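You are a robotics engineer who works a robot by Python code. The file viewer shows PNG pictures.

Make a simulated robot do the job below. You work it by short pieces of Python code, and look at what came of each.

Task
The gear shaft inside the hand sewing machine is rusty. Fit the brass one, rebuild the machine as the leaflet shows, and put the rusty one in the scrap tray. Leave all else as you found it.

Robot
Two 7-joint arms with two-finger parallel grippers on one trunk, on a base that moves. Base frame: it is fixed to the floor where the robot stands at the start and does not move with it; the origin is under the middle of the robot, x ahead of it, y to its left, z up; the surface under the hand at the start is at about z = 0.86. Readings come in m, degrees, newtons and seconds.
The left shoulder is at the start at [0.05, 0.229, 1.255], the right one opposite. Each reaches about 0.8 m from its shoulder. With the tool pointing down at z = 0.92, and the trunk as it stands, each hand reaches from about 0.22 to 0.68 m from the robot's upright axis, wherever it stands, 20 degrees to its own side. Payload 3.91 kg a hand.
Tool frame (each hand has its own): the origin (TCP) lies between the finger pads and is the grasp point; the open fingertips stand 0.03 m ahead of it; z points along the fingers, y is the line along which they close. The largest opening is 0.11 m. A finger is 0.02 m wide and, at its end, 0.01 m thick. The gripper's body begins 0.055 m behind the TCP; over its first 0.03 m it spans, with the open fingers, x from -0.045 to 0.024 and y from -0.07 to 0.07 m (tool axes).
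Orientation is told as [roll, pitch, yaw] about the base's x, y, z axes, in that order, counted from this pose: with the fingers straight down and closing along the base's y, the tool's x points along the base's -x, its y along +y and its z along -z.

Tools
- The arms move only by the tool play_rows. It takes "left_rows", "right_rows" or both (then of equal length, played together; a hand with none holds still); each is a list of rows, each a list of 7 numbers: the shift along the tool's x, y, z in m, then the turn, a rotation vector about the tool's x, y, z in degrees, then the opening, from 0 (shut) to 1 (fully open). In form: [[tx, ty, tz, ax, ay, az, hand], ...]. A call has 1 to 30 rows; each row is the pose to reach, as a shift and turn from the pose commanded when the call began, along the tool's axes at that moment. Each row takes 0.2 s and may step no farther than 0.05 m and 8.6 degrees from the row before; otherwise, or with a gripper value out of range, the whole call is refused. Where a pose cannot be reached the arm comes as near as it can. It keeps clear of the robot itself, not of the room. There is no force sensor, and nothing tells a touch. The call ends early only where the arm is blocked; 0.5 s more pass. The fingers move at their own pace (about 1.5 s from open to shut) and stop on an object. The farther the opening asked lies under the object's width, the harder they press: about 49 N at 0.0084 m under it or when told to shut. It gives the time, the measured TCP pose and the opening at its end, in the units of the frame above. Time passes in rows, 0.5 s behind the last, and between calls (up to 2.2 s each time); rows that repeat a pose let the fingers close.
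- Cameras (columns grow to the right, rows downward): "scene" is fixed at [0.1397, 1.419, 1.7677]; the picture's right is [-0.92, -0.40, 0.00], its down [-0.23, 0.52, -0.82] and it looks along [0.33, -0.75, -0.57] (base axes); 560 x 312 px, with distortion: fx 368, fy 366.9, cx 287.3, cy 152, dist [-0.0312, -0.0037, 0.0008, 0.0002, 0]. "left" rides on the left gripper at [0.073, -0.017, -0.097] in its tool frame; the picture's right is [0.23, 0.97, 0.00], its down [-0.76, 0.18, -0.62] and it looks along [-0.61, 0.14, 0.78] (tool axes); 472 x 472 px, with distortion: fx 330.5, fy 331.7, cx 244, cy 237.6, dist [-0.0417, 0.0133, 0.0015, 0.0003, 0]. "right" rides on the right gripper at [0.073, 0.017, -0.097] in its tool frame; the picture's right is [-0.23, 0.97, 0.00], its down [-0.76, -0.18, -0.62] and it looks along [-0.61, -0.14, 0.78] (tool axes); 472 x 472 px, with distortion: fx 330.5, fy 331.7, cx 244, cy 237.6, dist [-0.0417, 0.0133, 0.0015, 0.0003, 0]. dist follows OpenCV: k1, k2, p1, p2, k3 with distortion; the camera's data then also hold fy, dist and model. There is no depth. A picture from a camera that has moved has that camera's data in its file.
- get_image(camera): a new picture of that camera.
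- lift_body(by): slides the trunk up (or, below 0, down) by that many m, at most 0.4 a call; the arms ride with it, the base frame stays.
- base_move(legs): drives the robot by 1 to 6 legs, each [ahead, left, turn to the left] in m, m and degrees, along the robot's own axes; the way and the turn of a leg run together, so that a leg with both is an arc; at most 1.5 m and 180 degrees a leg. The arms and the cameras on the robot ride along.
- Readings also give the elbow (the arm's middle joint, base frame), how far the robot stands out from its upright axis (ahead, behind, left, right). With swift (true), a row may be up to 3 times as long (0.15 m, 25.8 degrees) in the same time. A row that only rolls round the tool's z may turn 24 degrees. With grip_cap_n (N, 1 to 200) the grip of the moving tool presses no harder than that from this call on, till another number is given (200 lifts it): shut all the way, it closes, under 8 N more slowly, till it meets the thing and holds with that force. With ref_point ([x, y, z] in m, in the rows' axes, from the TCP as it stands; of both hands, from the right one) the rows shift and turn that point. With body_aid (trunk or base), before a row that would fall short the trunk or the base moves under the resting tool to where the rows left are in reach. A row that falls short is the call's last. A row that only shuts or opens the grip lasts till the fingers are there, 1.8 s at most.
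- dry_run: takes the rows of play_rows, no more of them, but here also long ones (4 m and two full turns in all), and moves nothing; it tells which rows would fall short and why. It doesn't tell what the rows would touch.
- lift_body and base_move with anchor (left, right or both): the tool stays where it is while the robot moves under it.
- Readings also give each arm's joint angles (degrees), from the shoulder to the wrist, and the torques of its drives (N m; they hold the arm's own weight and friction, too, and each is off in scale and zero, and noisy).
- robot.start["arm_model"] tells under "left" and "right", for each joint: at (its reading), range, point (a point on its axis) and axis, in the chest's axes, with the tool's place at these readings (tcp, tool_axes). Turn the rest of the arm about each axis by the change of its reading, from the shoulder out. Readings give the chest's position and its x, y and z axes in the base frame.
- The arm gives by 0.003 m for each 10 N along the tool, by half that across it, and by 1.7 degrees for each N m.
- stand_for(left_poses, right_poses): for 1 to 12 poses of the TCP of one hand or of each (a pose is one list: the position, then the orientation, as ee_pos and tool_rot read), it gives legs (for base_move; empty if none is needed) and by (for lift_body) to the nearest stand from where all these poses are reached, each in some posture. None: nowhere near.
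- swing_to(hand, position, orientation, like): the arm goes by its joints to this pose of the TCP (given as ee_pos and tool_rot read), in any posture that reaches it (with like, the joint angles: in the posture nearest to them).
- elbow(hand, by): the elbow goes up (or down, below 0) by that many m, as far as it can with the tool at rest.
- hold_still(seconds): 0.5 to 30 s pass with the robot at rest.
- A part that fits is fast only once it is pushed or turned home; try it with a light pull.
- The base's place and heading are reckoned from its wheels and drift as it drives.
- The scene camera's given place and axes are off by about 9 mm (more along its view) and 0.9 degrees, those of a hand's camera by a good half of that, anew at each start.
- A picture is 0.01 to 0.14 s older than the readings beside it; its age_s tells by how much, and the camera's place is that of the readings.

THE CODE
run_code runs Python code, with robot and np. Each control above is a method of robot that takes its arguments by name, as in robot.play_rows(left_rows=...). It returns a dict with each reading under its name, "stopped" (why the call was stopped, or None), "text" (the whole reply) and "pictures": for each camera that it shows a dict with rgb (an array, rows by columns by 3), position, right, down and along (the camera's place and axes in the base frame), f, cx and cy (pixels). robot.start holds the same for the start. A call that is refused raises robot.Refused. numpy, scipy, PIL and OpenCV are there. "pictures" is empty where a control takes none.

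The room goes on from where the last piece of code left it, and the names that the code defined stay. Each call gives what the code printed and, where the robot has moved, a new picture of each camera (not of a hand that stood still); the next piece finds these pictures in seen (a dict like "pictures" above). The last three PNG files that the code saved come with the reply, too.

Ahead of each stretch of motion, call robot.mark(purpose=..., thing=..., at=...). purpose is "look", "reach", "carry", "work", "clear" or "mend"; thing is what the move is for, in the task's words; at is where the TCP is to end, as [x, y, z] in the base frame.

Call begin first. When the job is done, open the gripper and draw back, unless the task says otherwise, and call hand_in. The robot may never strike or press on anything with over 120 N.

Request:
begin()

```text
The code runs in /workdir/runs/start0.
time: 0.0
left_ee_pos: [0.321, 0.3044, 1.3459]
left_tool_rot: [0.0, 0.0, 0.1]
left_gripper_width: 0.1103
left_joint angles: [-2.7, 129.6, 34.6, 106.3, -42.4, 101.8, -144.8]
left_joint torques: [5.25, 6.41, 4.46, -4.04, 0.02, 0.04, 0.03]
left_elbow: [0.0754, 0.4615, 1.4601]
right_ee_pos: [0.3461, -0.0651, 1.2194]
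right_tool_rot: [0.2, 0.0, 0.0]
right_gripper_width: 0.1097
right_joint angles: [100.3, 26.3, -71.0, 112.5, -71.7, 107.5, -89.2]
right_joint torques: [12.33, -0.28, 5.03, -1.27, 0.02, -0.02, 0.13]
right_elbow: [0.3293, -0.35, 1.311]
trunk travel left (down, up): [-0.475, 0.028]
robot x, y, heading: [-0.0007, -0.0001, -0.1]
stands out: [0.401, 0.295, 0.535, 0.413]
chest position: [0.0001, 0.0007, 1.2544]
chest axes: [[1.0, 0.0, 0.0], [0.0, 1.0, 0.0], [0.0, 0.0, 1.0]]
at 0 s; pictures: scene, right, left
```

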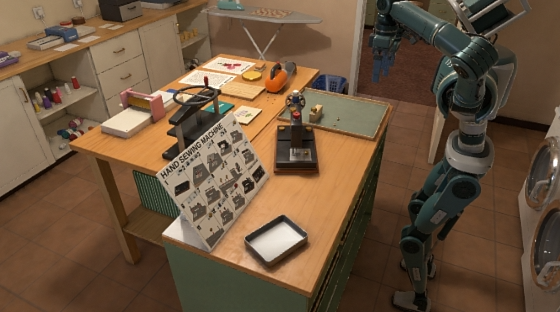

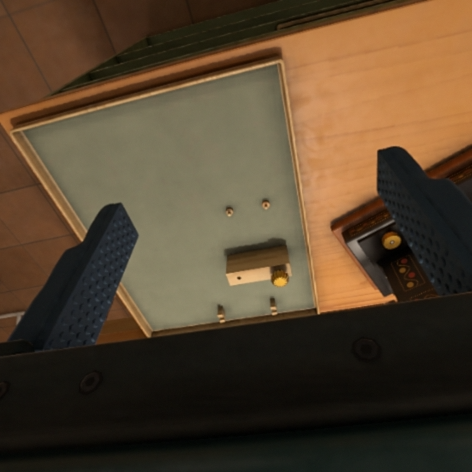

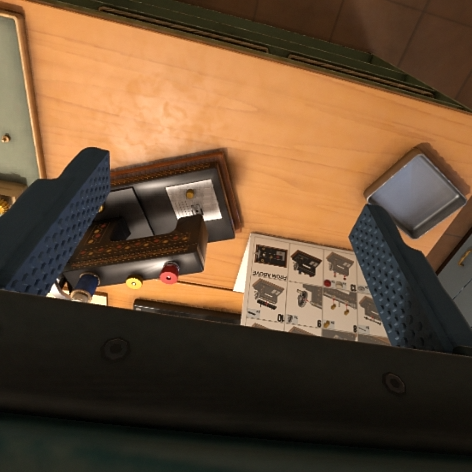

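```python
import cv2, pprint
from PIL import Image
S=robot.start
print(S.keys())
for k,v in S['pictures'].items():
    print(k,{a:(b if a!='rgb' else b.shape) for a,b in v.items()})
pprint.pprint(S['arm_model'])
def save(img,name,scale=1,box=None):
    if box: img=img[box[1]:box[3],box[0]:box[2]]
    if scale!=1: img=cv2.resize(img,None,fx=scale,fy=scale,interpolation=cv2.INTER_CUBIC)
    Image.fromarray(img).save(name)
save(S['pictures']['scene']['rgb'],'a.png',5,(140,70,400,290))
save(S['pictures']['left']['rgb'],'b.png',3,(0,120,472,360))
save(S['pictures']['right']['rgb'],'c.png',4,(180,160,472,360))
```

```text
dict_keys(['stopped', 'text', 'time', 'left_ee_pos', 'left_tool_rot', 'left_gripper_width', 'left_joint angles', 'left_joint torques', 'left_elbow', 'right_ee_pos', 'right_tool_rot', 'right_gripper_width', 'right_joint angles', 'right_joint torques', 'right_elbow', 'trunk travel left (down, up)', 'robot x, y, heading', 'stands out', 'chest position', 'chest axes', 'pictures', 'arm_model'])
scene {'position': array([0.1397, 1.419 , 1.7677]), 'right': array([-0.9151, -0.4033,  0.    ]), 'down': array([-0.2299,  0.5215, -0.8217]), 'along': array([ 0.3314, -0.7519, -0.57  ]), 'f': 368.0, 'cx': 287.3, 'cy': 152.0, 'fy': 366.9, 'dist': array([-0.0312, -0.0037,  0.0008,  0.0002,  0.    ]), 'model': 'radial', 'age_s': 0.032, 'rgb': (312, 560, 3)}
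right {'position': array([ 0.2741, -0.048 ,  1.3188]), 'right': array([0.2319, 0.9728, 0.0025]), 'down': array([ 0.7604, -0.1829,  0.6231]), 'along': array([ 0.6065, -0.1425, -0.7822]), 'f': 330.5, 'cx': 244.0, 'cy': 237.6, 'fy': 331.7, 'dist': array([-0.0417,  0.0133,  0.0015,  0.0003,  0.    ]), 'model': 'radial', 'age_s': 0.025, 'rgb': (472, 472, 3)}
left {'position': array([0.2486, 0.2876, 1.4434]), 'right': array([-2.262e-01,  9.741e-01,  9.000e-04]), 'down': array([0.7622, 0.1764, 0.6229]), 'along': array([ 0.6066,  0.1415, -0.7824]), 'f': 330.5, 'cx': 244.0, 'cy': 237.6, 'fy': 331.7, 'dist': array([-0.0417,  0.0133,  0.0015,  0.0003,  0.    ]), 'model': 'radial', 'age_s': 0.019, 'rgb': (472, 472, 3)}
{'left': {'at': [-2.68, 129.57, 34.64, 106.28, -42.4, 101.82, -144.84],
          'axis': [[0.0, -1.0, 0.0],
                   [0.9989, 0.0, -0.0467],
                   [-0.0297, -0.7708, -0.6364],
                   [0.5381, 0.5241, -0.6601],
                   [-0.8002, 0.5637, -0.2048],
                   [0.5759, 0.8175, 0.0],
                   [0.0, 0.0, 1.0]],
          'point': [[0.05, 0.1646, 0.0],
                    [0.05, 0.229, 0.0],
                    [0.0528, 0.3007, 0.0592],
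                    [0.0761, 0.4607, 0.2053],
                    [0.1582, 0.4194, 0.2394],
                    [0.3214, 0.3044, 0.2812],
                    [0.3214, 0.3044, 0.2262]],
          'range': [[-66.0, 170.0],
                    [-23.0, 147.0],
                    [-147.0, 147.0],
                    [2.0, 144.0],
                    [-164.0, 164.0],
                    [-115.0, 115.0],
                    [-172.0, 172.0]],
          'slides': [False, False, False, False, False, False, False],
          'tcp': [0.3214, 0.3044, 0.0912],
          'tool_axes': [[-1.0, 0.0, 0.0], [0.0, 1.0, 0.0], [0.0, 0.0, -1.0]]},
 'right': {'at': [100.3, 26.34, -70.99, 112.53, -71.72, 107.54, -89.24],
           'axis': [[0.0, -1.0, 0.0],
                    [0.1788, 0.0, -0.9839],
                    [0.8818, -0.4436, 0.1603],
                    [-0.3113, -0.2919, 0.9044],
                    [-0.0105, 0.9527, 0.3039],
                    [-0.9999, -0.0108, -0.0007],
                    [0.0007, 0.0026, -1.0]],
           'point': [[0.05, -0.1646, 0.0],
                     [0.05, -0.229, 0.0],
                     [0.132, -0.2703, 0.0149],
                     [0.3304, -0.3496, 0.0576],
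                     [0.3484, -0.2598, 0.0928],
                     [0.3463, -0.0655, 0.1547],
                     [0.3463, -0.0653, 0.0997]],
           'range': [[-66.0, 170.0],
                     [-23.0, 147.0],
                     [-147.0, 147.0],
                     [2.0, 144.0],
                     [-164.0, 164.0],
                     [-115.0, 115.0],
                     [-172.0, 172.0]],
           'slides': [False, False, False, False, False, False, False],
           'tcp': [0.3464, -0.065, -0.0353],
           'tool_axes': [[-1.0, 0.0024, -0.0007],
                         [0.0024, 1.0, 0.0026],
                         [0.0007, 0.0026, -1.0]]}}
at 0 s; pictures: a.png, b.png, c.png
```

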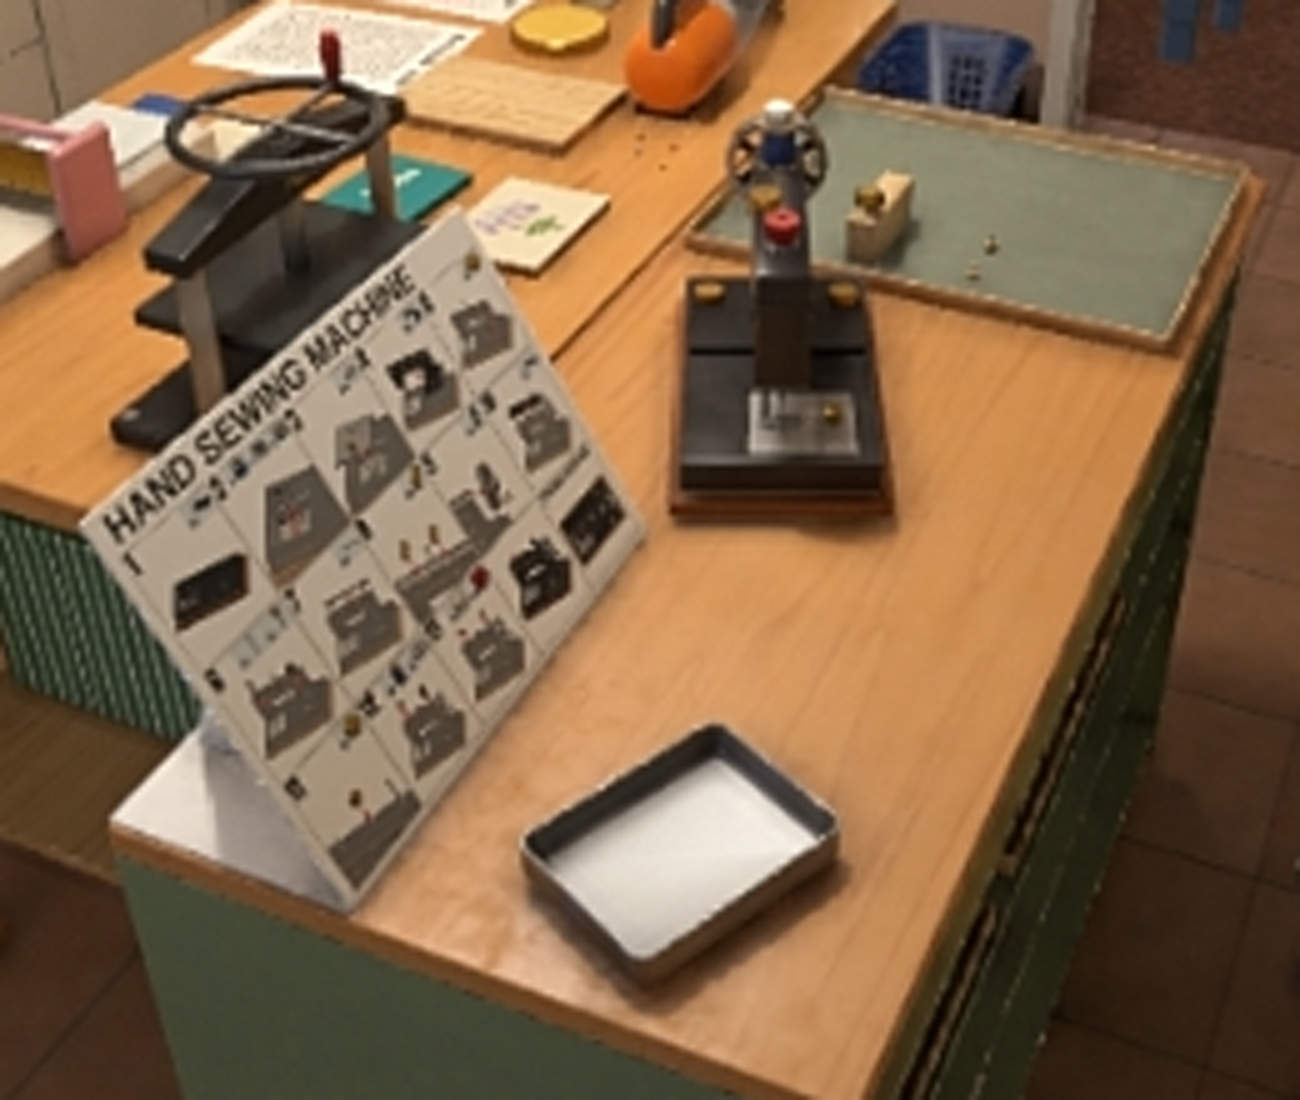

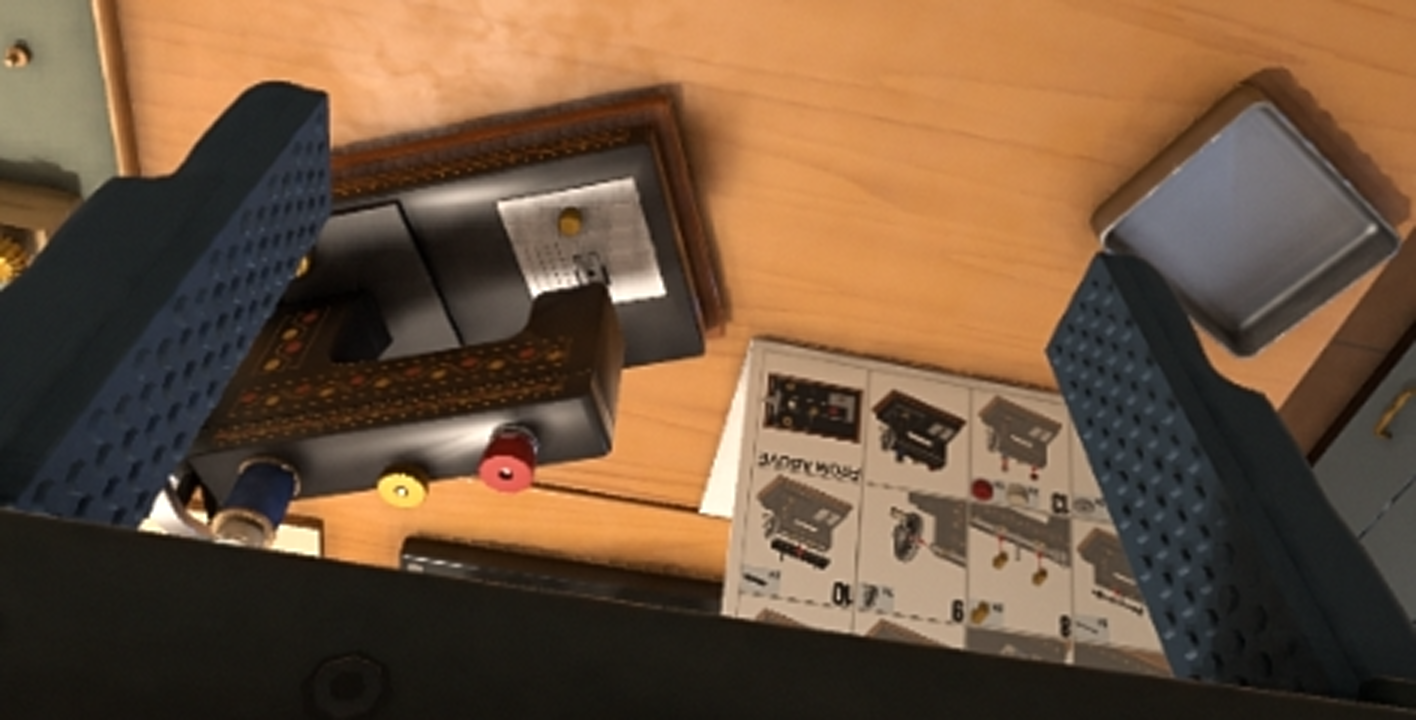

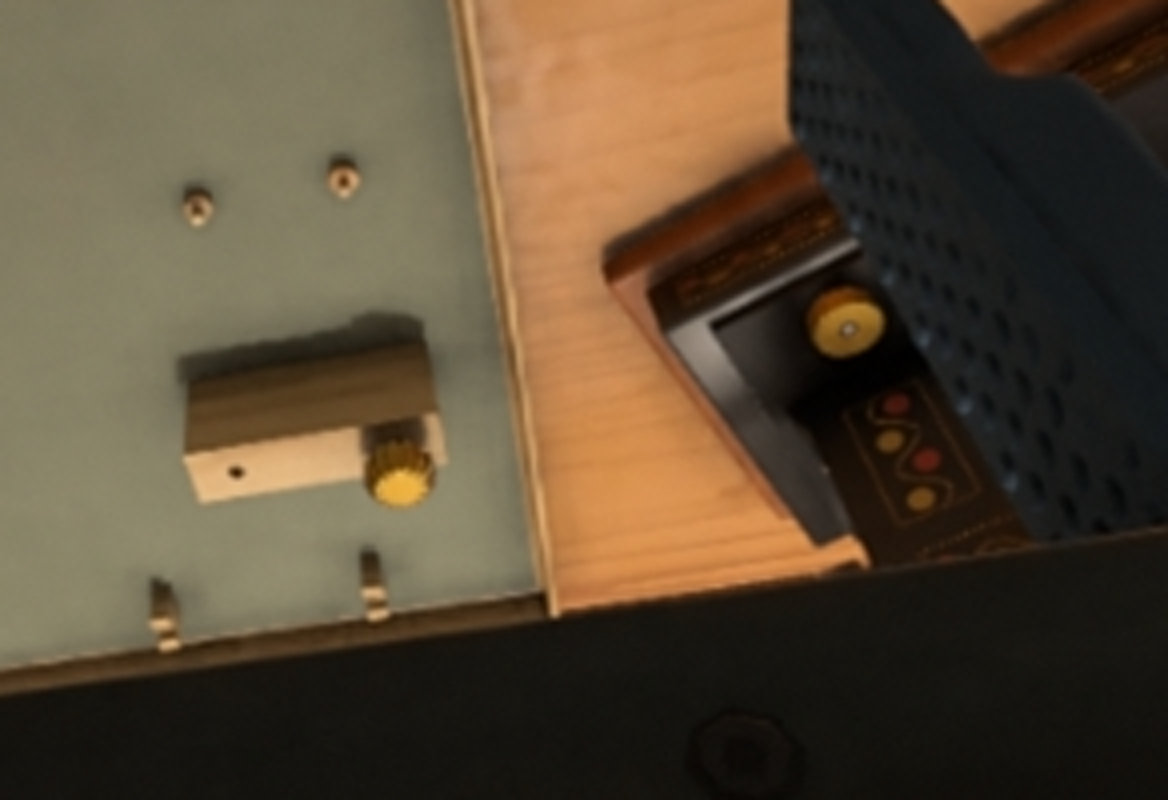

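```python
from scipy.spatial.transform import Rotation as Rot, Slerp
np.set_printoptions(precision=4,suppress=True,linewidth=150)
def Kof(p): return np.array([[p['f'],0,p['cx']],[0,p['fy'],p['cy']],[0,0,1.]])
def Rc(p):
    M=np.array([p['right'],p['down'],p['along']]).T
    U,_,V=np.linalg.svd(M); return U@V
def ray(p,uv):
    n=cv2.undistortPoints(np.array([[uv]],float),Kof(p),np.array(p['dist']))[0,0]
    d=Rc(p)@np.array([n[0],n[1],1.]); return np.array(p['position']),d/np.linalg.norm(d)
def onz(p,uv,z):
    o,d=ray(p,uv); return o+d*(z-o[2])/d[2]
def proj(p,X):
    X=np.atleast_2d(np.array(X,float)); Y=(X-p['position'])@Rc(p)
    return cv2.projectPoints(Y,np.zeros(3),np.zeros(3),Kof(p),np.array(p['dist']))[0][:,0]
def tri(*obs):
    A=np.zeros((3,3));b=np.zeros(3);L=[]
    for p,uv in obs:
        o,d=ray(p,uv);M=np.eye(3)-np.outer(d,d);A+=M;b+=M@o;L.append((o,M))
    X=np.linalg.solve(A,b); return X,np.array([np.linalg.norm(M@(X-o)) for o,M in L])
P0=S['pictures']; sc=P0['scene']; l0=P0['left']; r0=P0['right']
def A(x,y): return (140+(x+.5)/5-.5,70+(y+.5)/5-.5)
def B(x,y): return ((x+.5)/3-.5,120+(y+.5)/3-.5)
def C(x,y): return (180+(x+.5)/4-.5,160+(y+.5)/4-.5)
print('leaf BR',tri((sc,A(648,535)),(l0,B(752,338))))
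print('leaf BL',onz(sc,A(355,905),0.86))
print('red',tri((sc,A(781,218)),(l0,B(506,473))))
print('yel',tri((sc,A(765,195)),(l0,B(402,491))))
print('spool',tri((sc,A(779,107)),(l0,B(240,525))))
print('knob',tri((sc,A(831,408)),(l0,B(571,222))))
print('nut',tri((sc,A(843,290)),(r0,C(847,328))))
print('gear',tri((sc,A(869,193)),(r0,C(400,485))))
print('peg',tri((sc,A(973,270)),(r0,C(344,180)),(l0,B(17,55))))
for n,uv in dict(c1=(672,518),c2=(892,518)).items(): print(n,onz(sc,A(*uv),0.86))
for uv in [(522,845),(715,722),(838,820),(635,968)]: print('tray',onz(sc,A(*uv),0.885))
for uv in [(688,240),(825,88),(1250,165),(1170,342)]: print('mat',onz(sc,A(*uv),0.87))
for uv in [(80,520),(460,210)]: print('ray',ray(sc,A(*uv)))
print(robot.stand_for.__doc__, robot.play_rows.__doc__)
```

```text
leaf BR (array([0.6718, 0.403 , 0.862 ]), array([0.0079, 0.0079]))
leaf BL [0.6682 0.8146 0.86  ]
red (array([0.619 , 0.2581, 1.0857]), array([0.0059, 0.0059]))
yel (array([0.6558, 0.2047, 1.0737]), array([0.0075, 0.0075]))
spool (array([0.6711, 0.1303, 1.1091]), array([0., 0.]))
knob (array([0.5707, 0.2631, 0.9211]), array([0.0045, 0.0045]))
nut (array([0.6254, 0.0976, 0.9315]), array([0.0067, 0.0067]))
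gear (array([ 0.6665, -0.0803,  0.9337]), array([0.0065, 0.0065]))
peg (array([ 0.5588, -0.08  ,  0.8731]), array([0.0076, 0.0031, 0.0045]))
c1 [0.656  0.3794 0.86  ]
c2 [0.4951 0.3085 0.86  ]
tray [0.5843 0.7479 0.885 ]
tray [0.5185 0.5989 0.885 ]
tray [0.4101 0.648  0.885 ]
tray [0.477  0.8043 0.885 ]
mat [ 0.8283 -0.0194  0.87  ]
mat [ 0.8352 -0.4058  0.87  ]
mat [ 0.3496 -0.4097  0.87  ]
mat [ 0.3485 -0.0256  0.87  ]
ray (array([0.1397, 1.419 , 1.7677]), array([ 0.6077, -0.5414, -0.5811]))
ray (array([0.1397, 1.419 , 1.7677]), array([ 0.487 , -0.7355, -0.4711]))
None None
at 0 s; pictures: none, as the robot has not moved
```

```python
R0=np.diag([-1.,1,-1])
def rpy2R(r): return Rot.from_euler('xyz',r,degrees=True).as_matrix()@R0
def R2rpy(R): return Rot.from_matrix(R@R0).as_euler('xyz',degrees=True)
last=dict(S)
def meas(h): return np.array(last[h+'_ee_pos']),rpy2R(last[h+'_tool_rot'])
cmd={h:meas(h) for h in('left','right')}
grip={'left':1.,'right':1.}
CAM={}
for h in('left','right'):
    p,R=meas(h); CAM[h]=(R.T@(P0[h]['position']-p),R.T@Rc(P0[h])); print(CAM[h])
def campic(h,p,R):
    d=dict(P0[h]); M=R@CAM[h][1]; d.update(position=p+R@CAM[h][0],right=M[:,0],down=M[:,1],along=M[:,2]); return d
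def lookpose(h,target,dirv,dist,uv,rightv):
    dirv=np.array(dirv,float);dirv/=np.linalg.norm(dirv)
    n=np.array([(uv[0]-244)/330.5,(uv[1]-237.6)/331.7,1]);n/=np.linalg.norm(n)
    M=Rot.align_vectors([dirv,rightv],[n,[1,0,0]],weights=[1e3,1])[0].as_matrix()
    R=M@CAM[h][1].T; return np.array(target)-dirv*dist-R@CAM[h][0],R
def path(h,wps,v=0.04,w=7.5,ease=True,start=None,minrows=1):
    # wps: list of (p,R,g); rows are spread evenly along the polyline
    p0,Ra=cmd[h] if start is None else start
    Ps=[p0];Rs=[Ra];G=[grip[h]];s=[0.]
    for wp in wps:
        p=np.array(wp[0],float) if wp[0] is not None else Ps[-1]; R=wp[1] if wp[1] is not None else Rs[-1]
        g=wp[2] if len(wp)>2 and wp[2] is not None else G[-1]
        vv=wp[3] if len(wp)>3 else v
        c=max(np.linalg.norm(p-Ps[-1])/vv,np.degrees(Rot.from_matrix(Rs[-1].T@R).magnitude())/w,1e-3)
        Ps.append(p);Rs.append(R);G.append(g);s.append(s[-1]+c)
    s=np.array(s);T=s[-1]
    if ease and T>1.5:
        n=max(int(np.ceil(T+1.5)),minrows); sp=np.ones(n); sp[0]=.5; sp[-1]=.35
        if n>3: sp[-2]=.7
        t=np.cumsum(sp)/sp.sum()*T
    else:
        n=max(int(np.ceil(T-1e-6)),minrows); t=np.arange(1,n+1)/n*T
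    t=np.minimum(t,T); sl=Slerp(s,Rot.from_matrix(Rs)); Ps=np.array(Ps)
    return [(np.array([np.interp(x,s,Ps[:,i]) for i in range(3)]),sl(x).as_matrix(),float(np.interp(x,s,G))) for x in t]
def torows(h,poses):
    p0,Ra=cmd[h]
    return [list(map(float,np.r_[Ra.T@(p-p0),np.degrees(Rot.from_matrix(Ra.T@R).as_rotvec()),np.clip(g,0,1)])) for p,R,g in poses]
def upd(r):
    for k,v in r.items():
        if k!='pictures': last[k]=v
def status(h):
    p,R=meas(h); print(h,'pos',p,'rot',last[h+'_tool_rot'],'w',last[h+'_gripper_width'],'err mm',np.round((p-cmd[h][0])*1e3,1),'deg',np.round(np.degrees(Rot.from_matrix(R@cmd[h][1].T).as_rotvec()),2),'\n  q',last[h+'_joint angles'],'tq',last[h+'_joint torques'],'t',last['time'])
def play(L=None,Rr=None,quiet=False,**kw):
    D={h:list(v) for h,v in(('left',L),('right',Rr)) if v}
    n=max(len(v) for v in D.values())
    for h in D: D[h]+= [D[h][-1]]*(n-len(D[h]))
    for i in range(0,n,30):
        r=robot.play_rows(**{h+'_rows':torows(h,D[h][i:i+30]) for h in D},**kw); upd(r)
        for h in D:
            e=D[h][i:i+30][-1]; cmd[h]=(e[0].copy(),e[1].copy()); grip[h]=e[2]
        if r['stopped']:
            print('STOPPED',r['text'])
            for h in D: cmd[h]=meas(h)
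            break
    if not quiet:
        for h in D: status(h)
    return r
def go(h,wps,v=0.04,w=7.5,ease=True,minrows=1,**kw):
    ps=path(h,wps,v,w,ease,minrows=minrows)
    return play(L=ps,**kw) if h=='left' else play(Rr=ps,**kw)
def dry(h,wps,**kw):
    ps=path(h,wps,**kw)
    if len(ps)>30: ps=[ps[int(i)] for i in np.linspace(0,len(ps)-1,30)]
    r=robot.dry_run(**{h+'_rows':torows(h,ps)}); print(len(ps),r['text']); return r
def snap(cam,n=4):
    ps=[robot.get_image(camera=cam)['pictures'][cam] for _ in range(n)]
    d=dict(ps[-1]); d['rgb']=np.clip(np.mean([q['rgb'].astype(float) for q in ps],0)+.5,0,255).astype(np.uint8); return d
LC=np.array([0.745,0.61,0.99])
pL,RL=lookpose('left',LC,[0.82,0.05,-0.57],0.34,(232,150),[0,1,0]); print(pL,R2rpy(RL))
cp=campic('left',pL,RL)
LQ=np.array([[0.818,0.815,1.119],[0.82,0.403,1.119],[0.672,0.403,0.862],[0.668,0.815,0.86]])
print(proj(cp,LQ))
dry('left',[(pL,RL,1)])
```

```text
(array([ 0.0724, -0.0167, -0.0975]), array([[ 0.2245, -0.7625, -0.6068],
       [ 0.9745,  0.1751,  0.1405],
       [-0.0009, -0.6229,  0.7823]]))
(array([ 0.072 ,  0.0174, -0.0993]), array([[-0.2319, -0.7605, -0.6066],
       [ 0.9727, -0.1807, -0.1453],
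       [ 0.0009, -0.6237,  0.7817]]))
[0.5801 0.603  1.1397] [ 10.8976 -29.9169 -12.687 ]
[[415.1566 286.5339]
 [ 35.0425 300.224 ]
 [ -0.0893 -16.1119]
 [437.5577  -5.0645]]
13 left hand would fall short: row 8, 9, 10, 11, 12, 13 (row 8: joint 7 at its end (1 is at the shoulder); short by 0.026 m and 2.0 degrees; another posture of the arm reaches the last pose; with body_aid the robot looks for a place from which the rows are in reach)
at 0 s; pictures: scene
```

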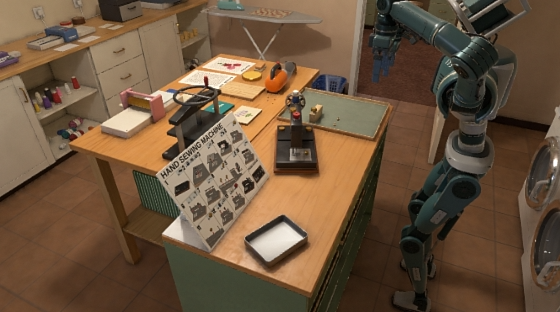

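```python
from scipy.optimize import least_squares
AM=S['arm_model']
def fk(h,q,chest=None,full=False):
    m=AM[h];R=np.eye(3);t=np.zeros(3);pts=[];axs=[]
    for i in range(7):
        a=np.array(m['axis'][i]);a=a/np.linalg.norm(a);c=np.array(m['point'][i])
        pts.append(R@c+t);axs.append(R@a)
        Ri=Rot.from_rotvec(a*np.radians(q[i]-m['at'][i])).as_matrix()
        t=R@(c-Ri@c)+t;R=R@Ri
    if chest is None: c0=np.array(last['chest position']);Rch=np.array(last['chest axes']).T
    else: c0,Rch=chest
    p=c0+Rch@(R@np.array(m['tcp'])+t);RR=Rch@R@np.array(m['tool_axes']).T
    if full: return p,RR,np.array([c0+Rch@x for x in pts]),np.array([Rch@x for x in axs])
    return p,RR
def ik(h,p,R,q0,chest=None,wq=2e-4):
    rg=np.array(AM[h]['range']);q0=np.clip(q0,rg[:,0]+3.1,rg[:,1]-3.1)
    def f(q):
        a,b=fk(h,q,chest);return np.r_[(a-p)*10,Rot.from_matrix(b@R.T).as_rotvec()*2,(q-q0)*wq]
    s=least_squares(f,q0,bounds=(rg[:,0]+3,rg[:,1]-3),max_nfev=60)
    return s.x,np.linalg.norm(s.fun[:6])
def iks(h,p,R,n=14,chest=None):
    rg=np.array(AM[h]['range']);rs=np.random.RandomState(0);out=[]
    for i in range(n):
        q0=np.array(last[h+'_joint angles']) if i==0 else rs.uniform(rg[:,0],rg[:,1])*0.7
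        q,e=ik(h,p,R,q0,chest)
        if e<0.01: out.append((np.min(np.minimum(q-rg[:,0],rg[:,1]-q)),q,fk(h,q,chest,True)[2][3]))
    return out
for m,q,e in iks('left',pL,RL,24): print(round(m),np.round(q),e)
```

```text
25 [ 61.  45.   0.  53.  34. -90. -36.] [0.2512 0.4497 1.1668]
15 [ 95.  66. -87.  53. -90.  65. 157.] [0.1949 0.5043 1.267 ]
3 [ 73.  22.  46.  53. 161.  94. 119.] [0.3225 0.3617 1.1844]
10 [121.  24. 137.  53.  56.  50. 104.] [0.2961 0.3671 1.3852]
27 [ 62.  49.  -7.  53.  41. -88. -33.] [0.2414 0.4607 1.1733]
27 [ 81.  17.  64.  53. -40. -88. -70.] [0.34   0.336  1.2199]
20 [ 68.  28.  34.  53.  -4. -95. -54.] [0.3053 0.3845 1.1682]
20 [ 68.  27.  35.  53.  -6. -95. -55.] [0.3075 0.3816 1.1697]
30 [ 63.  53. -17.  53.  50. -85. -30.] [0.2294 0.4736 1.1845]
26 [ 61.  47.  -4.  53.  38. -89. -35.] [0.2452 0.4564 1.1705]
36 [ 96.  13.  89.  53. -67. -77. -79.] [0.3456 0.3208 1.2839]
37 [101.  14.  98.  53. -77. -72. -81.] [0.3419 0.3222 1.3076]
29 [ 85.  15.  70.  53. 134.  86. 107.] [0.3435 0.3298 1.2346]
37 [101.  14.  98.  53. 103.  72.  99.] [0.3419 0.3222 1.3072]
33 [ 65.  56. -24.  53.  55. -82. -28.] [0.2224 0.4809 1.1932]
21 [ 63.  36.  17.  53.  15. -94. -45.] [0.2785 0.4178 1.1597]
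28 [ 62.  50.  -9.  53.  43. -87. -33.] [0.2383 0.464  1.1758]
38 [ 72.  61. -44.  53.  68. -77. -25.] [0.2086 0.4943 1.2173]
18 [117.  21. 129.  53.  67.  54. 101.] [0.3088 0.3532 1.374 ]
3 [-63. 117.  52.  53. 111. -55. -25.] [0.195  0.4979 1.3143]
at 0 s; pictures: none, as the robot has not moved
```

```python
def swing(h,p,R,like=None):
    kw={} if like is None else dict(like=[float(x) for x in like])
    r=robot.swing_to(hand=h,position=[float(x) for x in p],orientation=[float(x) for x in R2rpy(R)],**kw);upd(r)
    cmd[h]=(np.array(p,float),R.copy())
    if r['stopped']: print('STOPPED',r['text']); cmd[h]=meas(h)
    status(h); return r
def mark(purpose,thing,at): robot.mark(purpose=purpose,thing=thing,at=[float(x) for x in at])
mark('look','leaflet',pL)
r=swing('left',pL,RL,[72,61,-44,53,68,-77,-25])
l1=snap('left',6)
save(l1['rgb'][:310][::-1,::-1].copy(),'a.png',3.5)
```

```text
left pos [0.5803 0.6023 1.1392] rot [10.9, -29.8, -12.9] w 0.1103 err mm [ 0.2 -0.7 -0.5] deg [ 0.03  0.11 -0.21] 
  q [69.3, 59.9, -38.6, 53.4, 64.8, -77.8, -25.8] tq [11.09, 4.85, 4.98, 3.18, 0.12, 0.59, 0.04] t 4.5
at 4 s; pictures: scene, left, a.png
```

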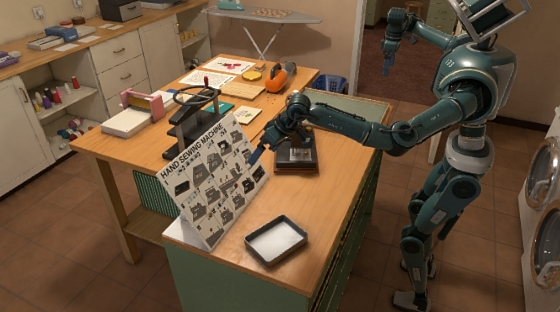

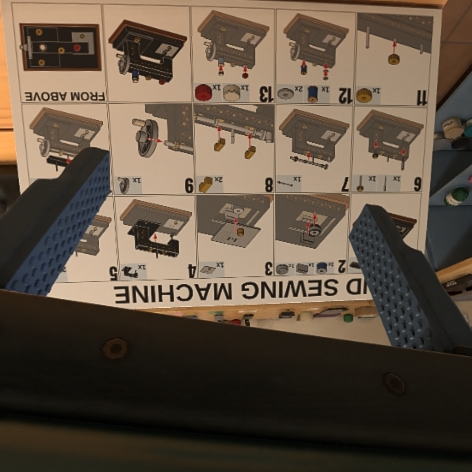

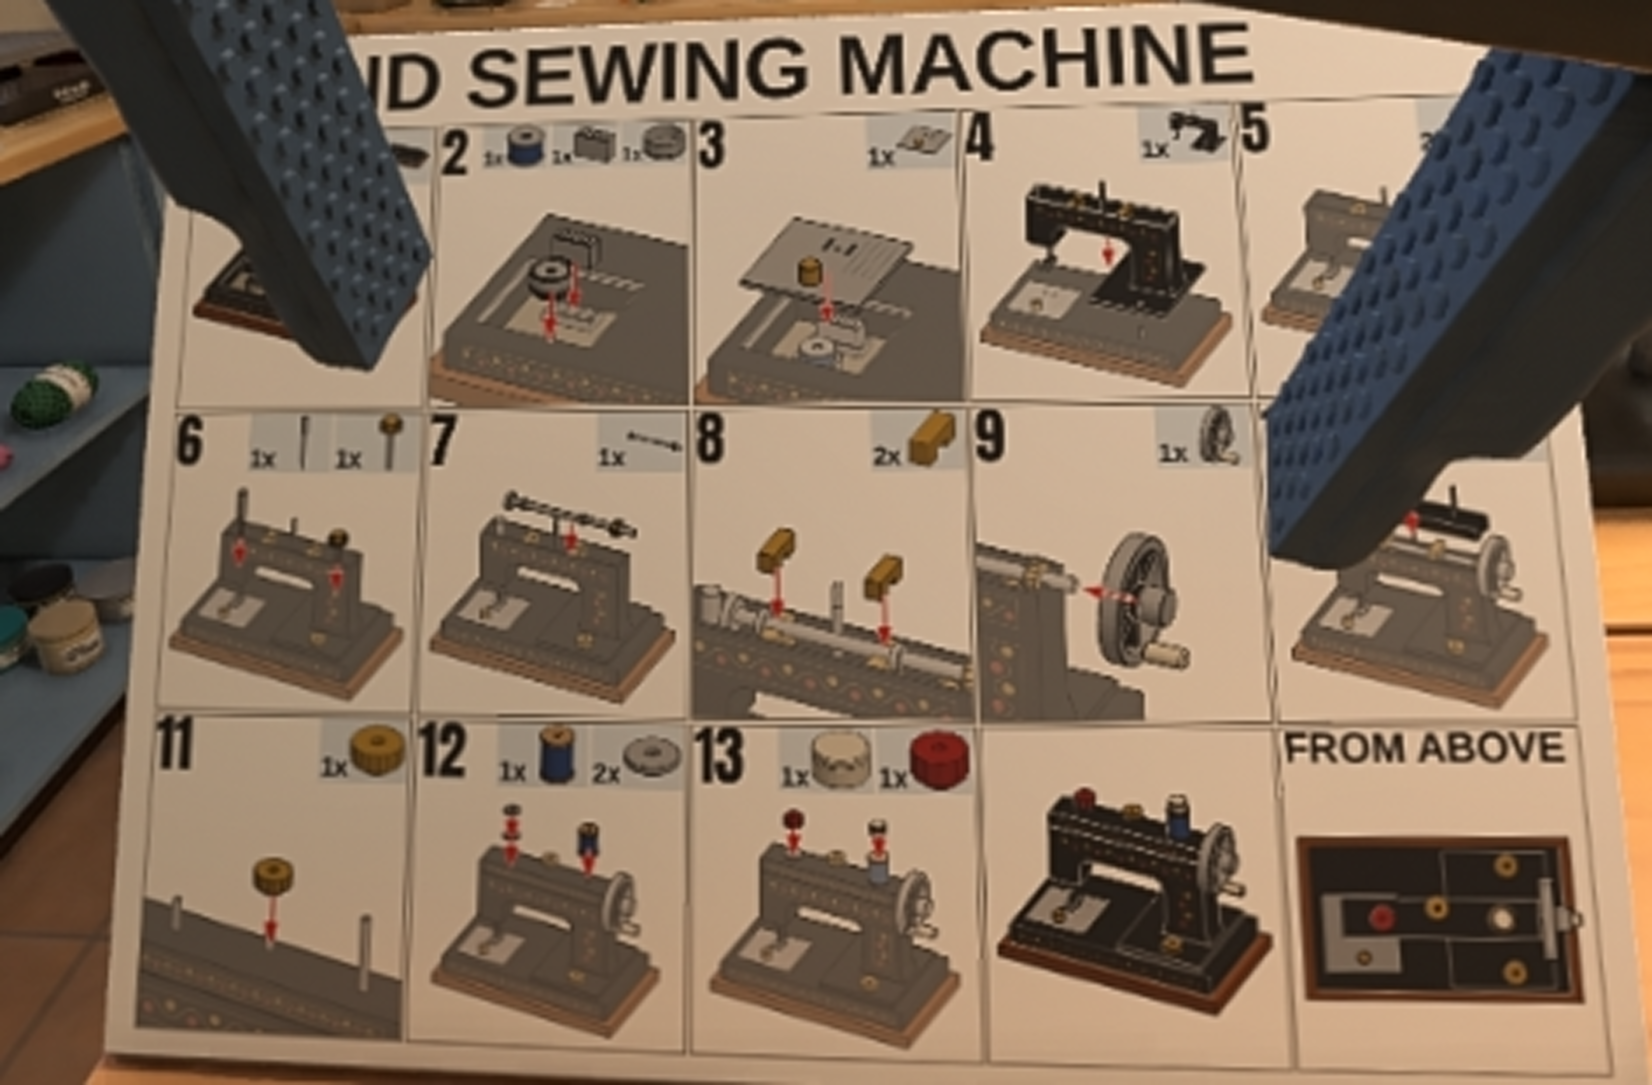

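```python
im=l1['rgb'][:310][::-1,::-1].copy()
def up(img,s): return cv2.resize(img,None,fx=s,fy=s,interpolation=cv2.INTER_LANCZOS4)
def sharp(img,sig=3,a=0.8):
    f=img.astype(np.float32); return np.clip(f+a*(f-cv2.GaussianBlur(f,(0,0),sig)),0,255).astype(np.uint8)
def gam(img,g=0.7): return (255*(img/255.)**g).astype(np.uint8)
Image.fromarray(sharp(up(im[112:210,40:280],7),5)).save('a.png')
Image.fromarray(sharp(up(im[112:305,275:465],7),5)).save('b.png')
Image.fromarray(sharp(up(im[202:305,30:285],6.5),5)).save('c.png')
```

```text
at 4 s; pictures: a.png, b.png, c.png
```

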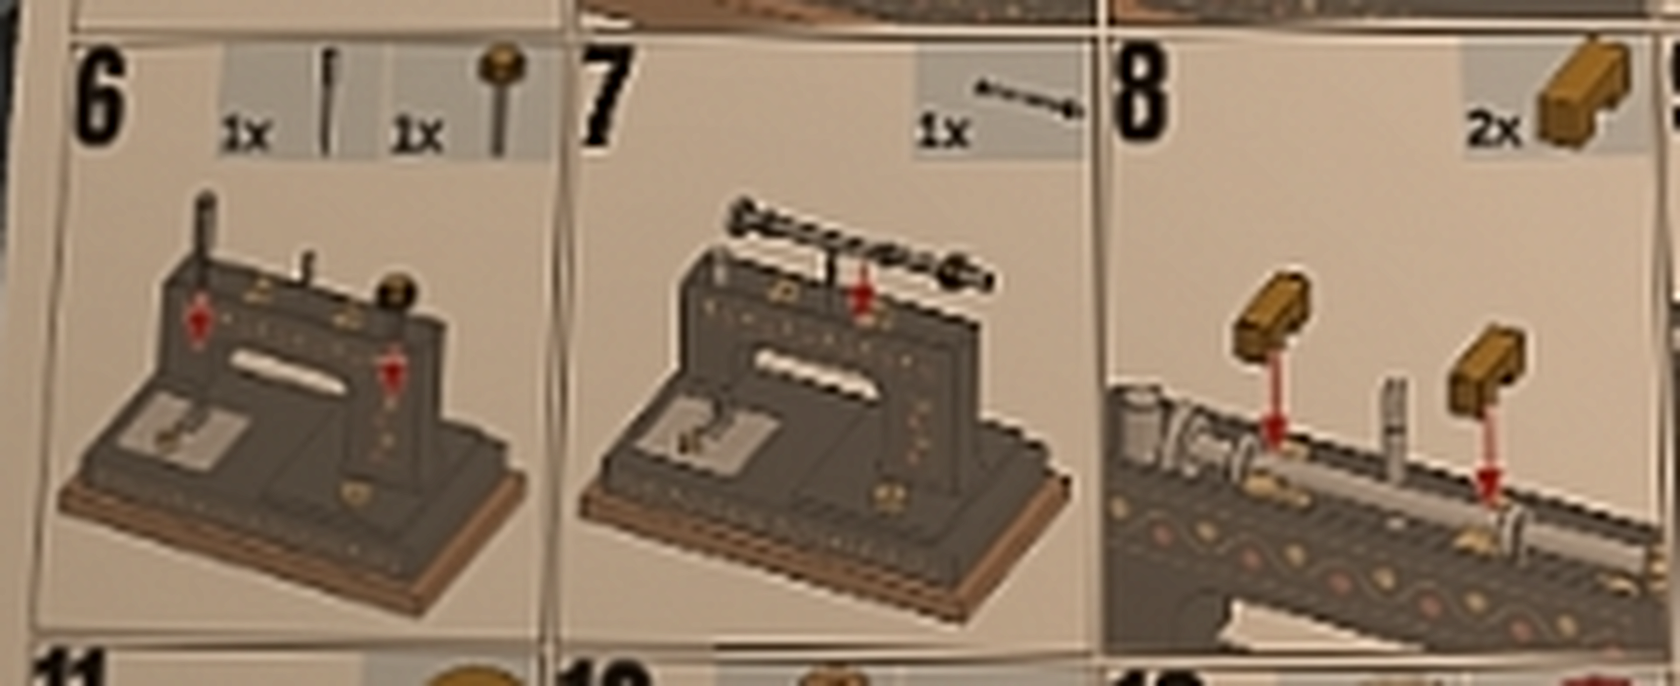

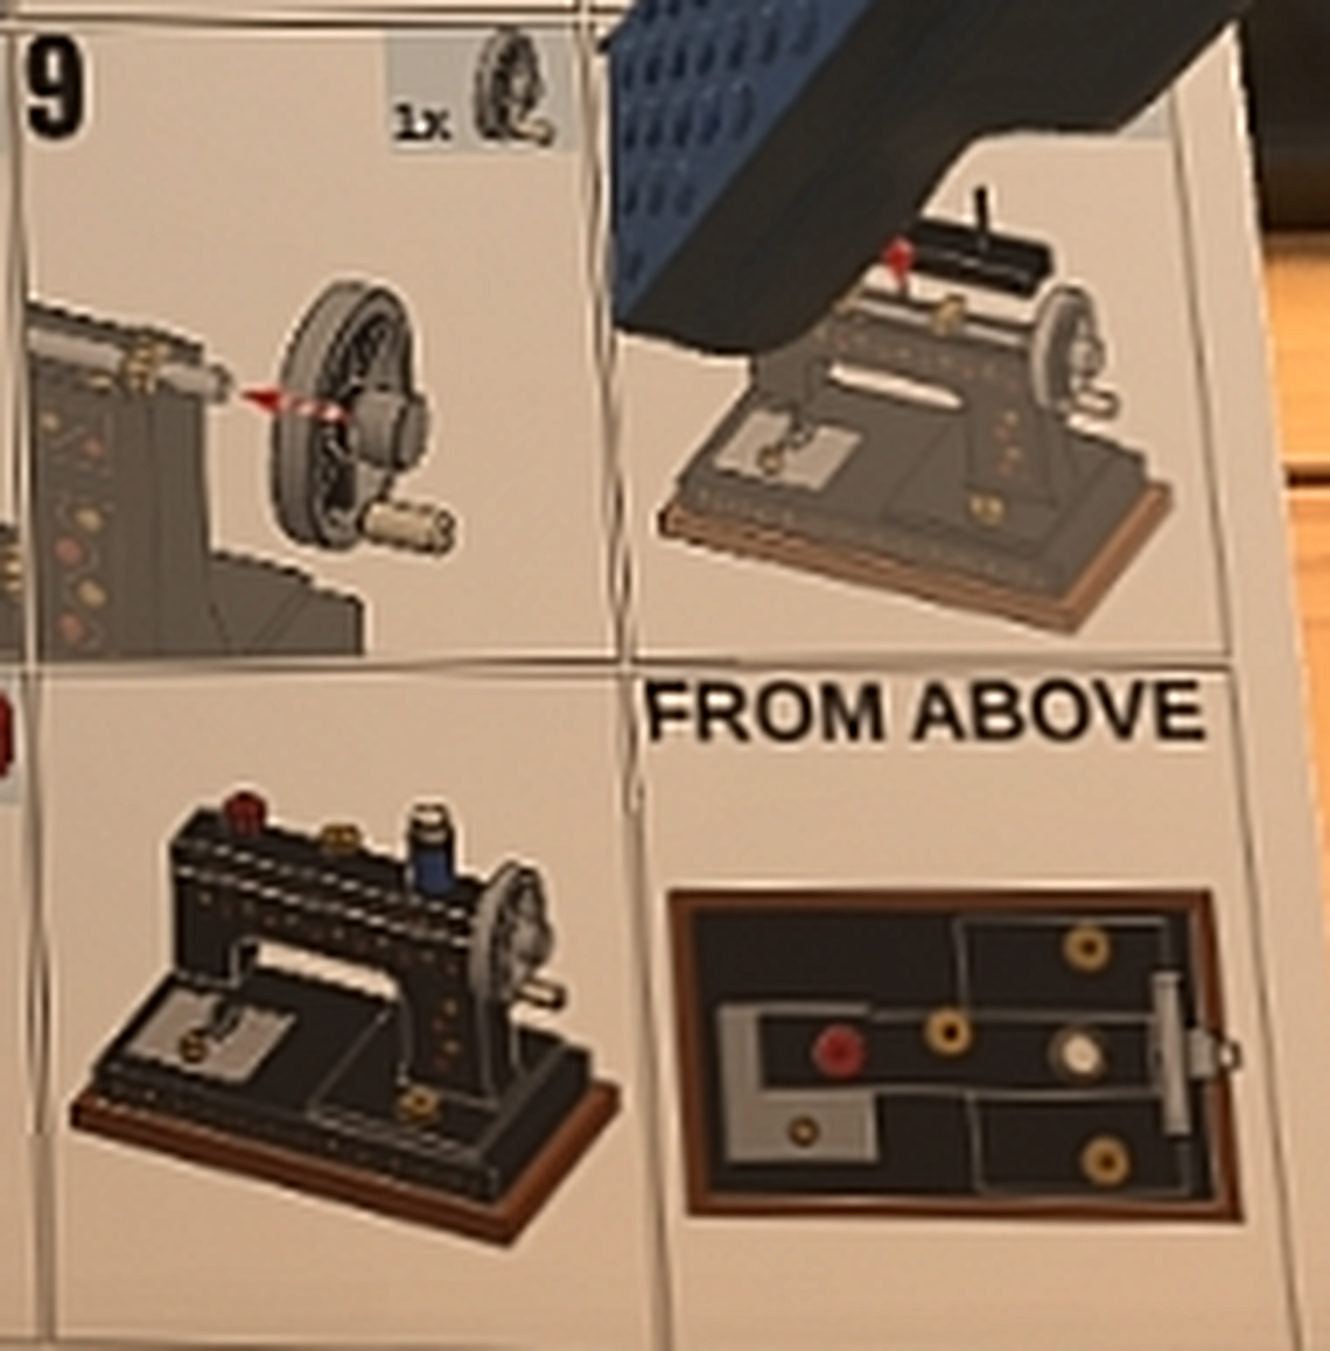

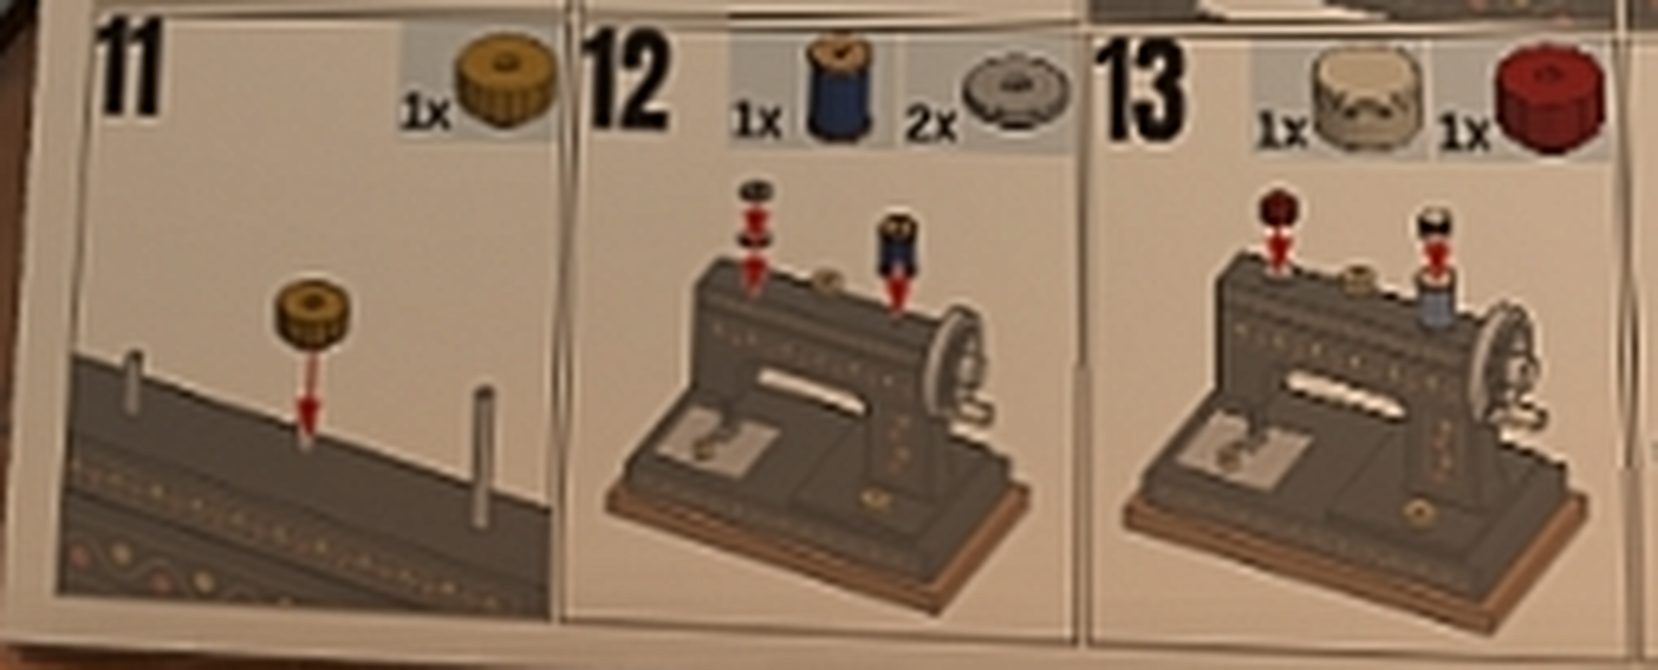

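```python
s1=snap('scene',8)
save(gam(s1['rgb']),'a.png',5,(300,130,520,312))
print('edge',onz(sc,A(870,1090),0.86),onz(sc,A(1265,180),0.86),onz(l0,(100,15),.86),onz(l0,(460,112),.86),onz(r0,(5,115),.86),onz(r0,(430,5),.86))
for uv in [(160,580),(370,550)]: print('cradle foot',onz(r0,C(*uv),0.865), 'top .91',onz(r0,C(uv[0]+7,uv[1]+55),0.91))
for uv in [(198,205),(344,178)]: print('peg',onz(r0,C(*uv),0.87))
for uv in [(190,380),(425,342)]: print('block foot',onz(r0,C(*uv),0.865))
for uv in [(185,455),(200,502),(445,460),(236,472)]: print('block top',onz(r0,C(*uv),0.91))
for uv in [(15,130),(280,62),(316,310),(152,333)]: print('mat',onz(r0,uv,0.865))
print('toe',onz(sc,(393,298),0.02),onz(sc,(402,264),0.02))
```

```text
edge [0.327  0.8095 0.86  ] [ 0.3306 -0.4015  0.86  ] [0.3365 0.0877 0.86  ] [0.3399 0.6999 0.86  ] [ 0.3397 -0.4049  0.86  ] [0.3454 0.1579 0.86  ]
cradle foot [ 0.788  -0.2218  0.865 ] top .91 [ 0.7774 -0.2127  0.91  ]
cradle foot [ 0.7908 -0.1107  0.865 ] top .91 [ 0.7791 -0.1083  0.91  ]
peg [ 0.5624 -0.1405  0.87  ]
peg [ 0.5635 -0.0801  0.87  ]
block foot [ 0.6574 -0.1699  0.865 ]
block foot [ 0.6602 -0.0618  0.865 ]
block top [ 0.6605 -0.1713  0.91  ]
block top [ 0.6903 -0.1725  0.91  ]
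block top [ 0.6899 -0.0623  0.91  ]
block top [ 0.6757 -0.1523  0.91  ]
mat [ 0.3608 -0.401   0.865 ]
mat [ 0.3651 -0.0224  0.865 ]
mat [ 0.8533 -0.0269  0.865 ]
mat [ 0.8473 -0.4002  0.865 ]
toe [0.0904 0.1368 0.02  ] [ 0.0846 -0.1081  0.02  ]
at 4 s; pictures: a.png
```

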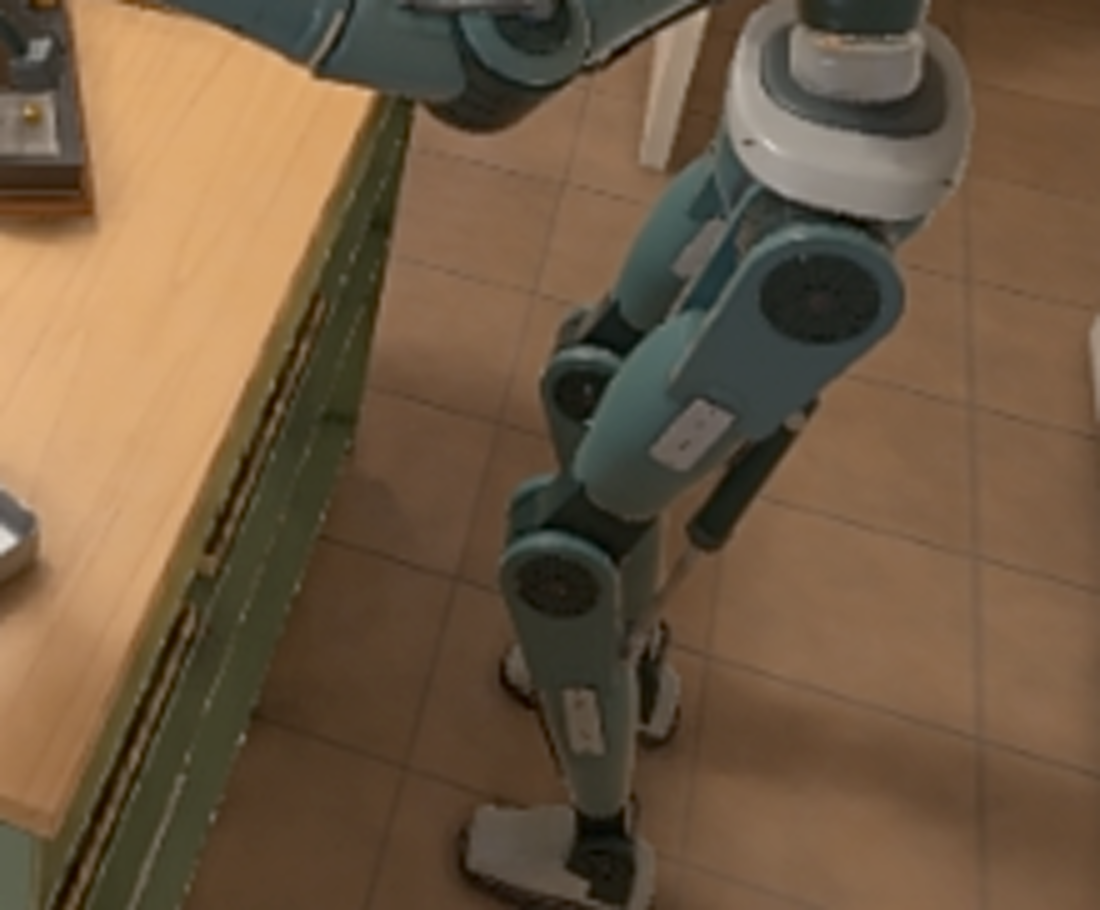

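```python
def ony(p,uv,y):
    o,d=ray(p,uv); return o+d*(y-o[1])/d[1]
for uv,ys in [((400,246),(0.12,0.16)),((402,234),(0.06,0.1)),((408,207),(-0.1,-0.06)),((445.5,153),(0,0.05)),((415,222),(0.1,0.13))]:
    print(uv,[ony(sc,uv,y) for y in ys])
def Rz(a): return Rot.from_euler('z',a,degrees=True).as_matrix()
def down(yaw): return rpy2R([0,0,yaw])
def bestik(h,p,R,chest,n=8):
    o=iks(h,np.array(p),R,n,chest)
    if not o: return None
    o.sort(key=lambda x:-x[0]); return round(o[0][0]),np.round(o[0][1])
for st in [(0.15,0.10,12),(0.16,0.12,5)]:
    ch=(np.array([st[0],st[1],1.2544]),Rz(st[2])); print(st)
    for h,p,yaw in [('right',(0.656,0.205,1.09),22),('right',(0.656,0.205,1.09),112),('right',(0.656,0.205,1.09),-68),('right',(0.63,0.24,1.07),112),('right',(0.785,-0.16,0.93),90),('right',(0.785,-0.16,0.93),-90),('right',(0.675,-0.08,0.95),0),('right',(0.675,0.12,1.2),22),('left',(0.675,0.12,1.06),-68),('left',(0.5,0.7,0.93),0)]:
        print(h,p,yaw,bestik(h,p,down(yaw),ch))
```

```text
(400, 246) [array([0.1235, 0.12  , 0.3995]), array([0.124 , 0.16  , 0.4416])]
(402, 234) [array([0.128 , 0.06  , 0.4209]), array([0.1283, 0.1   , 0.4606])]
(408, 207) [array([ 0.1314, -0.1   ,  0.4611]), array([ 0.1316, -0.06  ,  0.4955])]
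(445.5, 153) [array([ 0.0402, -0.    ,  0.89  ]), array([0.0437, 0.05  , 0.921 ])]
(415, 222) [array([0.0871, 0.1   , 0.5573]), array([0.0883, 0.13  , 0.5848])]
(0.15, 0.1, 12)
right (0.656, 0.205, 1.09) 22 (31, array([ 103.,    8., -106.,   71.,  -73.,   81., -130.]))
right (0.656, 0.205, 1.09) 112 (29, array([ 109.,    6., -115.,   71.,  -64.,   76.,  138.]))
right (0.656, 0.205, 1.09) -68 (28, array([ 109.,    5., -115.,   71.,  -64.,   75.,  -42.]))
right (0.63, 0.24, 1.07) 112 (23, array([ 108.,   -0., -117.,   70.,  -63.,   72.,  142.]))
right (0.785, -0.16, 0.93) 90 (38, array([  84.,   43., -109.,   56.,  -81.,   69.,  114.]))
right (0.785, -0.16, 0.93) -90 (43, array([  82.,   43., -104.,   56.,  -84.,   71.,  -66.]))
right (0.675, -0.08, 0.95) 0 (36, array([  75.,   53.,  -90.,   94., -100.,   79., -126.]))
right (0.675, 0.12, 1.2) 22 (19, array([ 110.,   21.,  -96.,   76.,  -72.,   96., -135.]))
left (0.675, 0.12, 1.06) -68 (12, array([  83.,   -9.,  -77.,   52., -104.,   96.,  160.]))
left (0.5, 0.7, 0.93) 0 (31, array([ 46.,  63., -48.,  70.,  72., -84., -11.]))
(0.16, 0.12, 5)
right (0.656, 0.205, 1.09) 22 (24, array([ 103.,    1., -106.,   68.,  -72.,   81., -133.]))
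right (0.656, 0.205, 1.09) 112 (22, array([ 109.,   -1., -115.,   68.,  -62.,   75.,  134.]))
right (0.656, 0.205, 1.09) -68 (22, array([ 109.,   -1., -115.,   68.,  -62.,   75.,  -46.]))
right (0.63, 0.24, 1.07) 112 (17, array([  83.,   -3.,  -79.,   68., -100.,   98.,  143.]))
right (0.785, -0.16, 0.93) 90 (36, array([  85.,   33., -111.,   48.,  -77.,   69.,  109.]))
right (0.785, -0.16, 0.93) -90 (38, array([ 75.,  34., -88.,  48., -95.,  77., -71.]))
right (0.675, -0.08, 0.95) 0 (38, array([  80.,   46.,  -96.,   90.,  -97.,   77., -130.]))
right (0.675, 0.12, 1.2) 22 (20, array([ 111.,   14.,  -97.,   72.,  -71.,   95., -140.]))
left (0.675, 0.12, 1.06) -68 (10, array([  75.,   -2.,  -65.,   64.,   64., -105.,  -13.]))
left (0.5, 0.7, 0.93) 0 (42, array([ 40.,  80., -56.,  83.,  84., -73.,  -4.]))
at 4 s; pictures: none, as the robot has not moved
```

```python
mark('reach','thumb nut of the sewing machine',(0.497,0.106,1.219))
r=robot.base_move(legs=[[0.153,0.097,10]]);upd(r);print(r['text'])
for h in cmd: cmd[h]=meas(h)
r1=snap('right',6); l2=snap('left',4)
save(gam(r1['rgb'][:340][::-1,::-1].copy()),'a.png',3)
```

```text
time: 8.4
left_ee_pos: [0.5944, 0.6637, 1.1392]
left_tool_rot: [10.9, -30.0, -9.8]
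left_gripper_width: 0.1103
left_joint angles: [69.5, 59.8, -38.6, 53.2, 64.6, -77.8, -26.0]
left_joint torques: [11.37, 4.22, 4.91, 3.01, 0.09, 0.46, 0.0]
left_elbow: [0.2313, 0.5341, 1.2124]
right_ee_pos: [0.3967, -0.0149, 1.2193]
right_tool_rot: [0.2, 0.0, 2.8]
right_gripper_width: 0.1097
right_joint angles: [100.2, 26.4, -71.0, 112.6, -71.8, 107.5, -89.2]
right_joint torques: [12.4, -0.17, 5.06, -1.41, 0.03, -0.03, 0.1]
right_elbow: [0.3981, -0.3023, 1.3127]
trunk travel left (down, up): [-0.476, 0.027]
robot x, y, heading: [0.0456, 0.0339, 3.0]
stands out: [0.612, 0.295, 0.674, 0.413]
chest position: [0.0484, 0.0317, 1.2564]
chest axes: [[0.9986, 0.0519, 0.0], [-0.0519, 0.9986, 0.0], [0.0, 0.0, 1.0]]
stopped in leg 1: the robot was blocked (the scanner: something stands in the base's way); the commanded pose is now the measured one
at 8 s; pictures: scene, right, left, a.png
```

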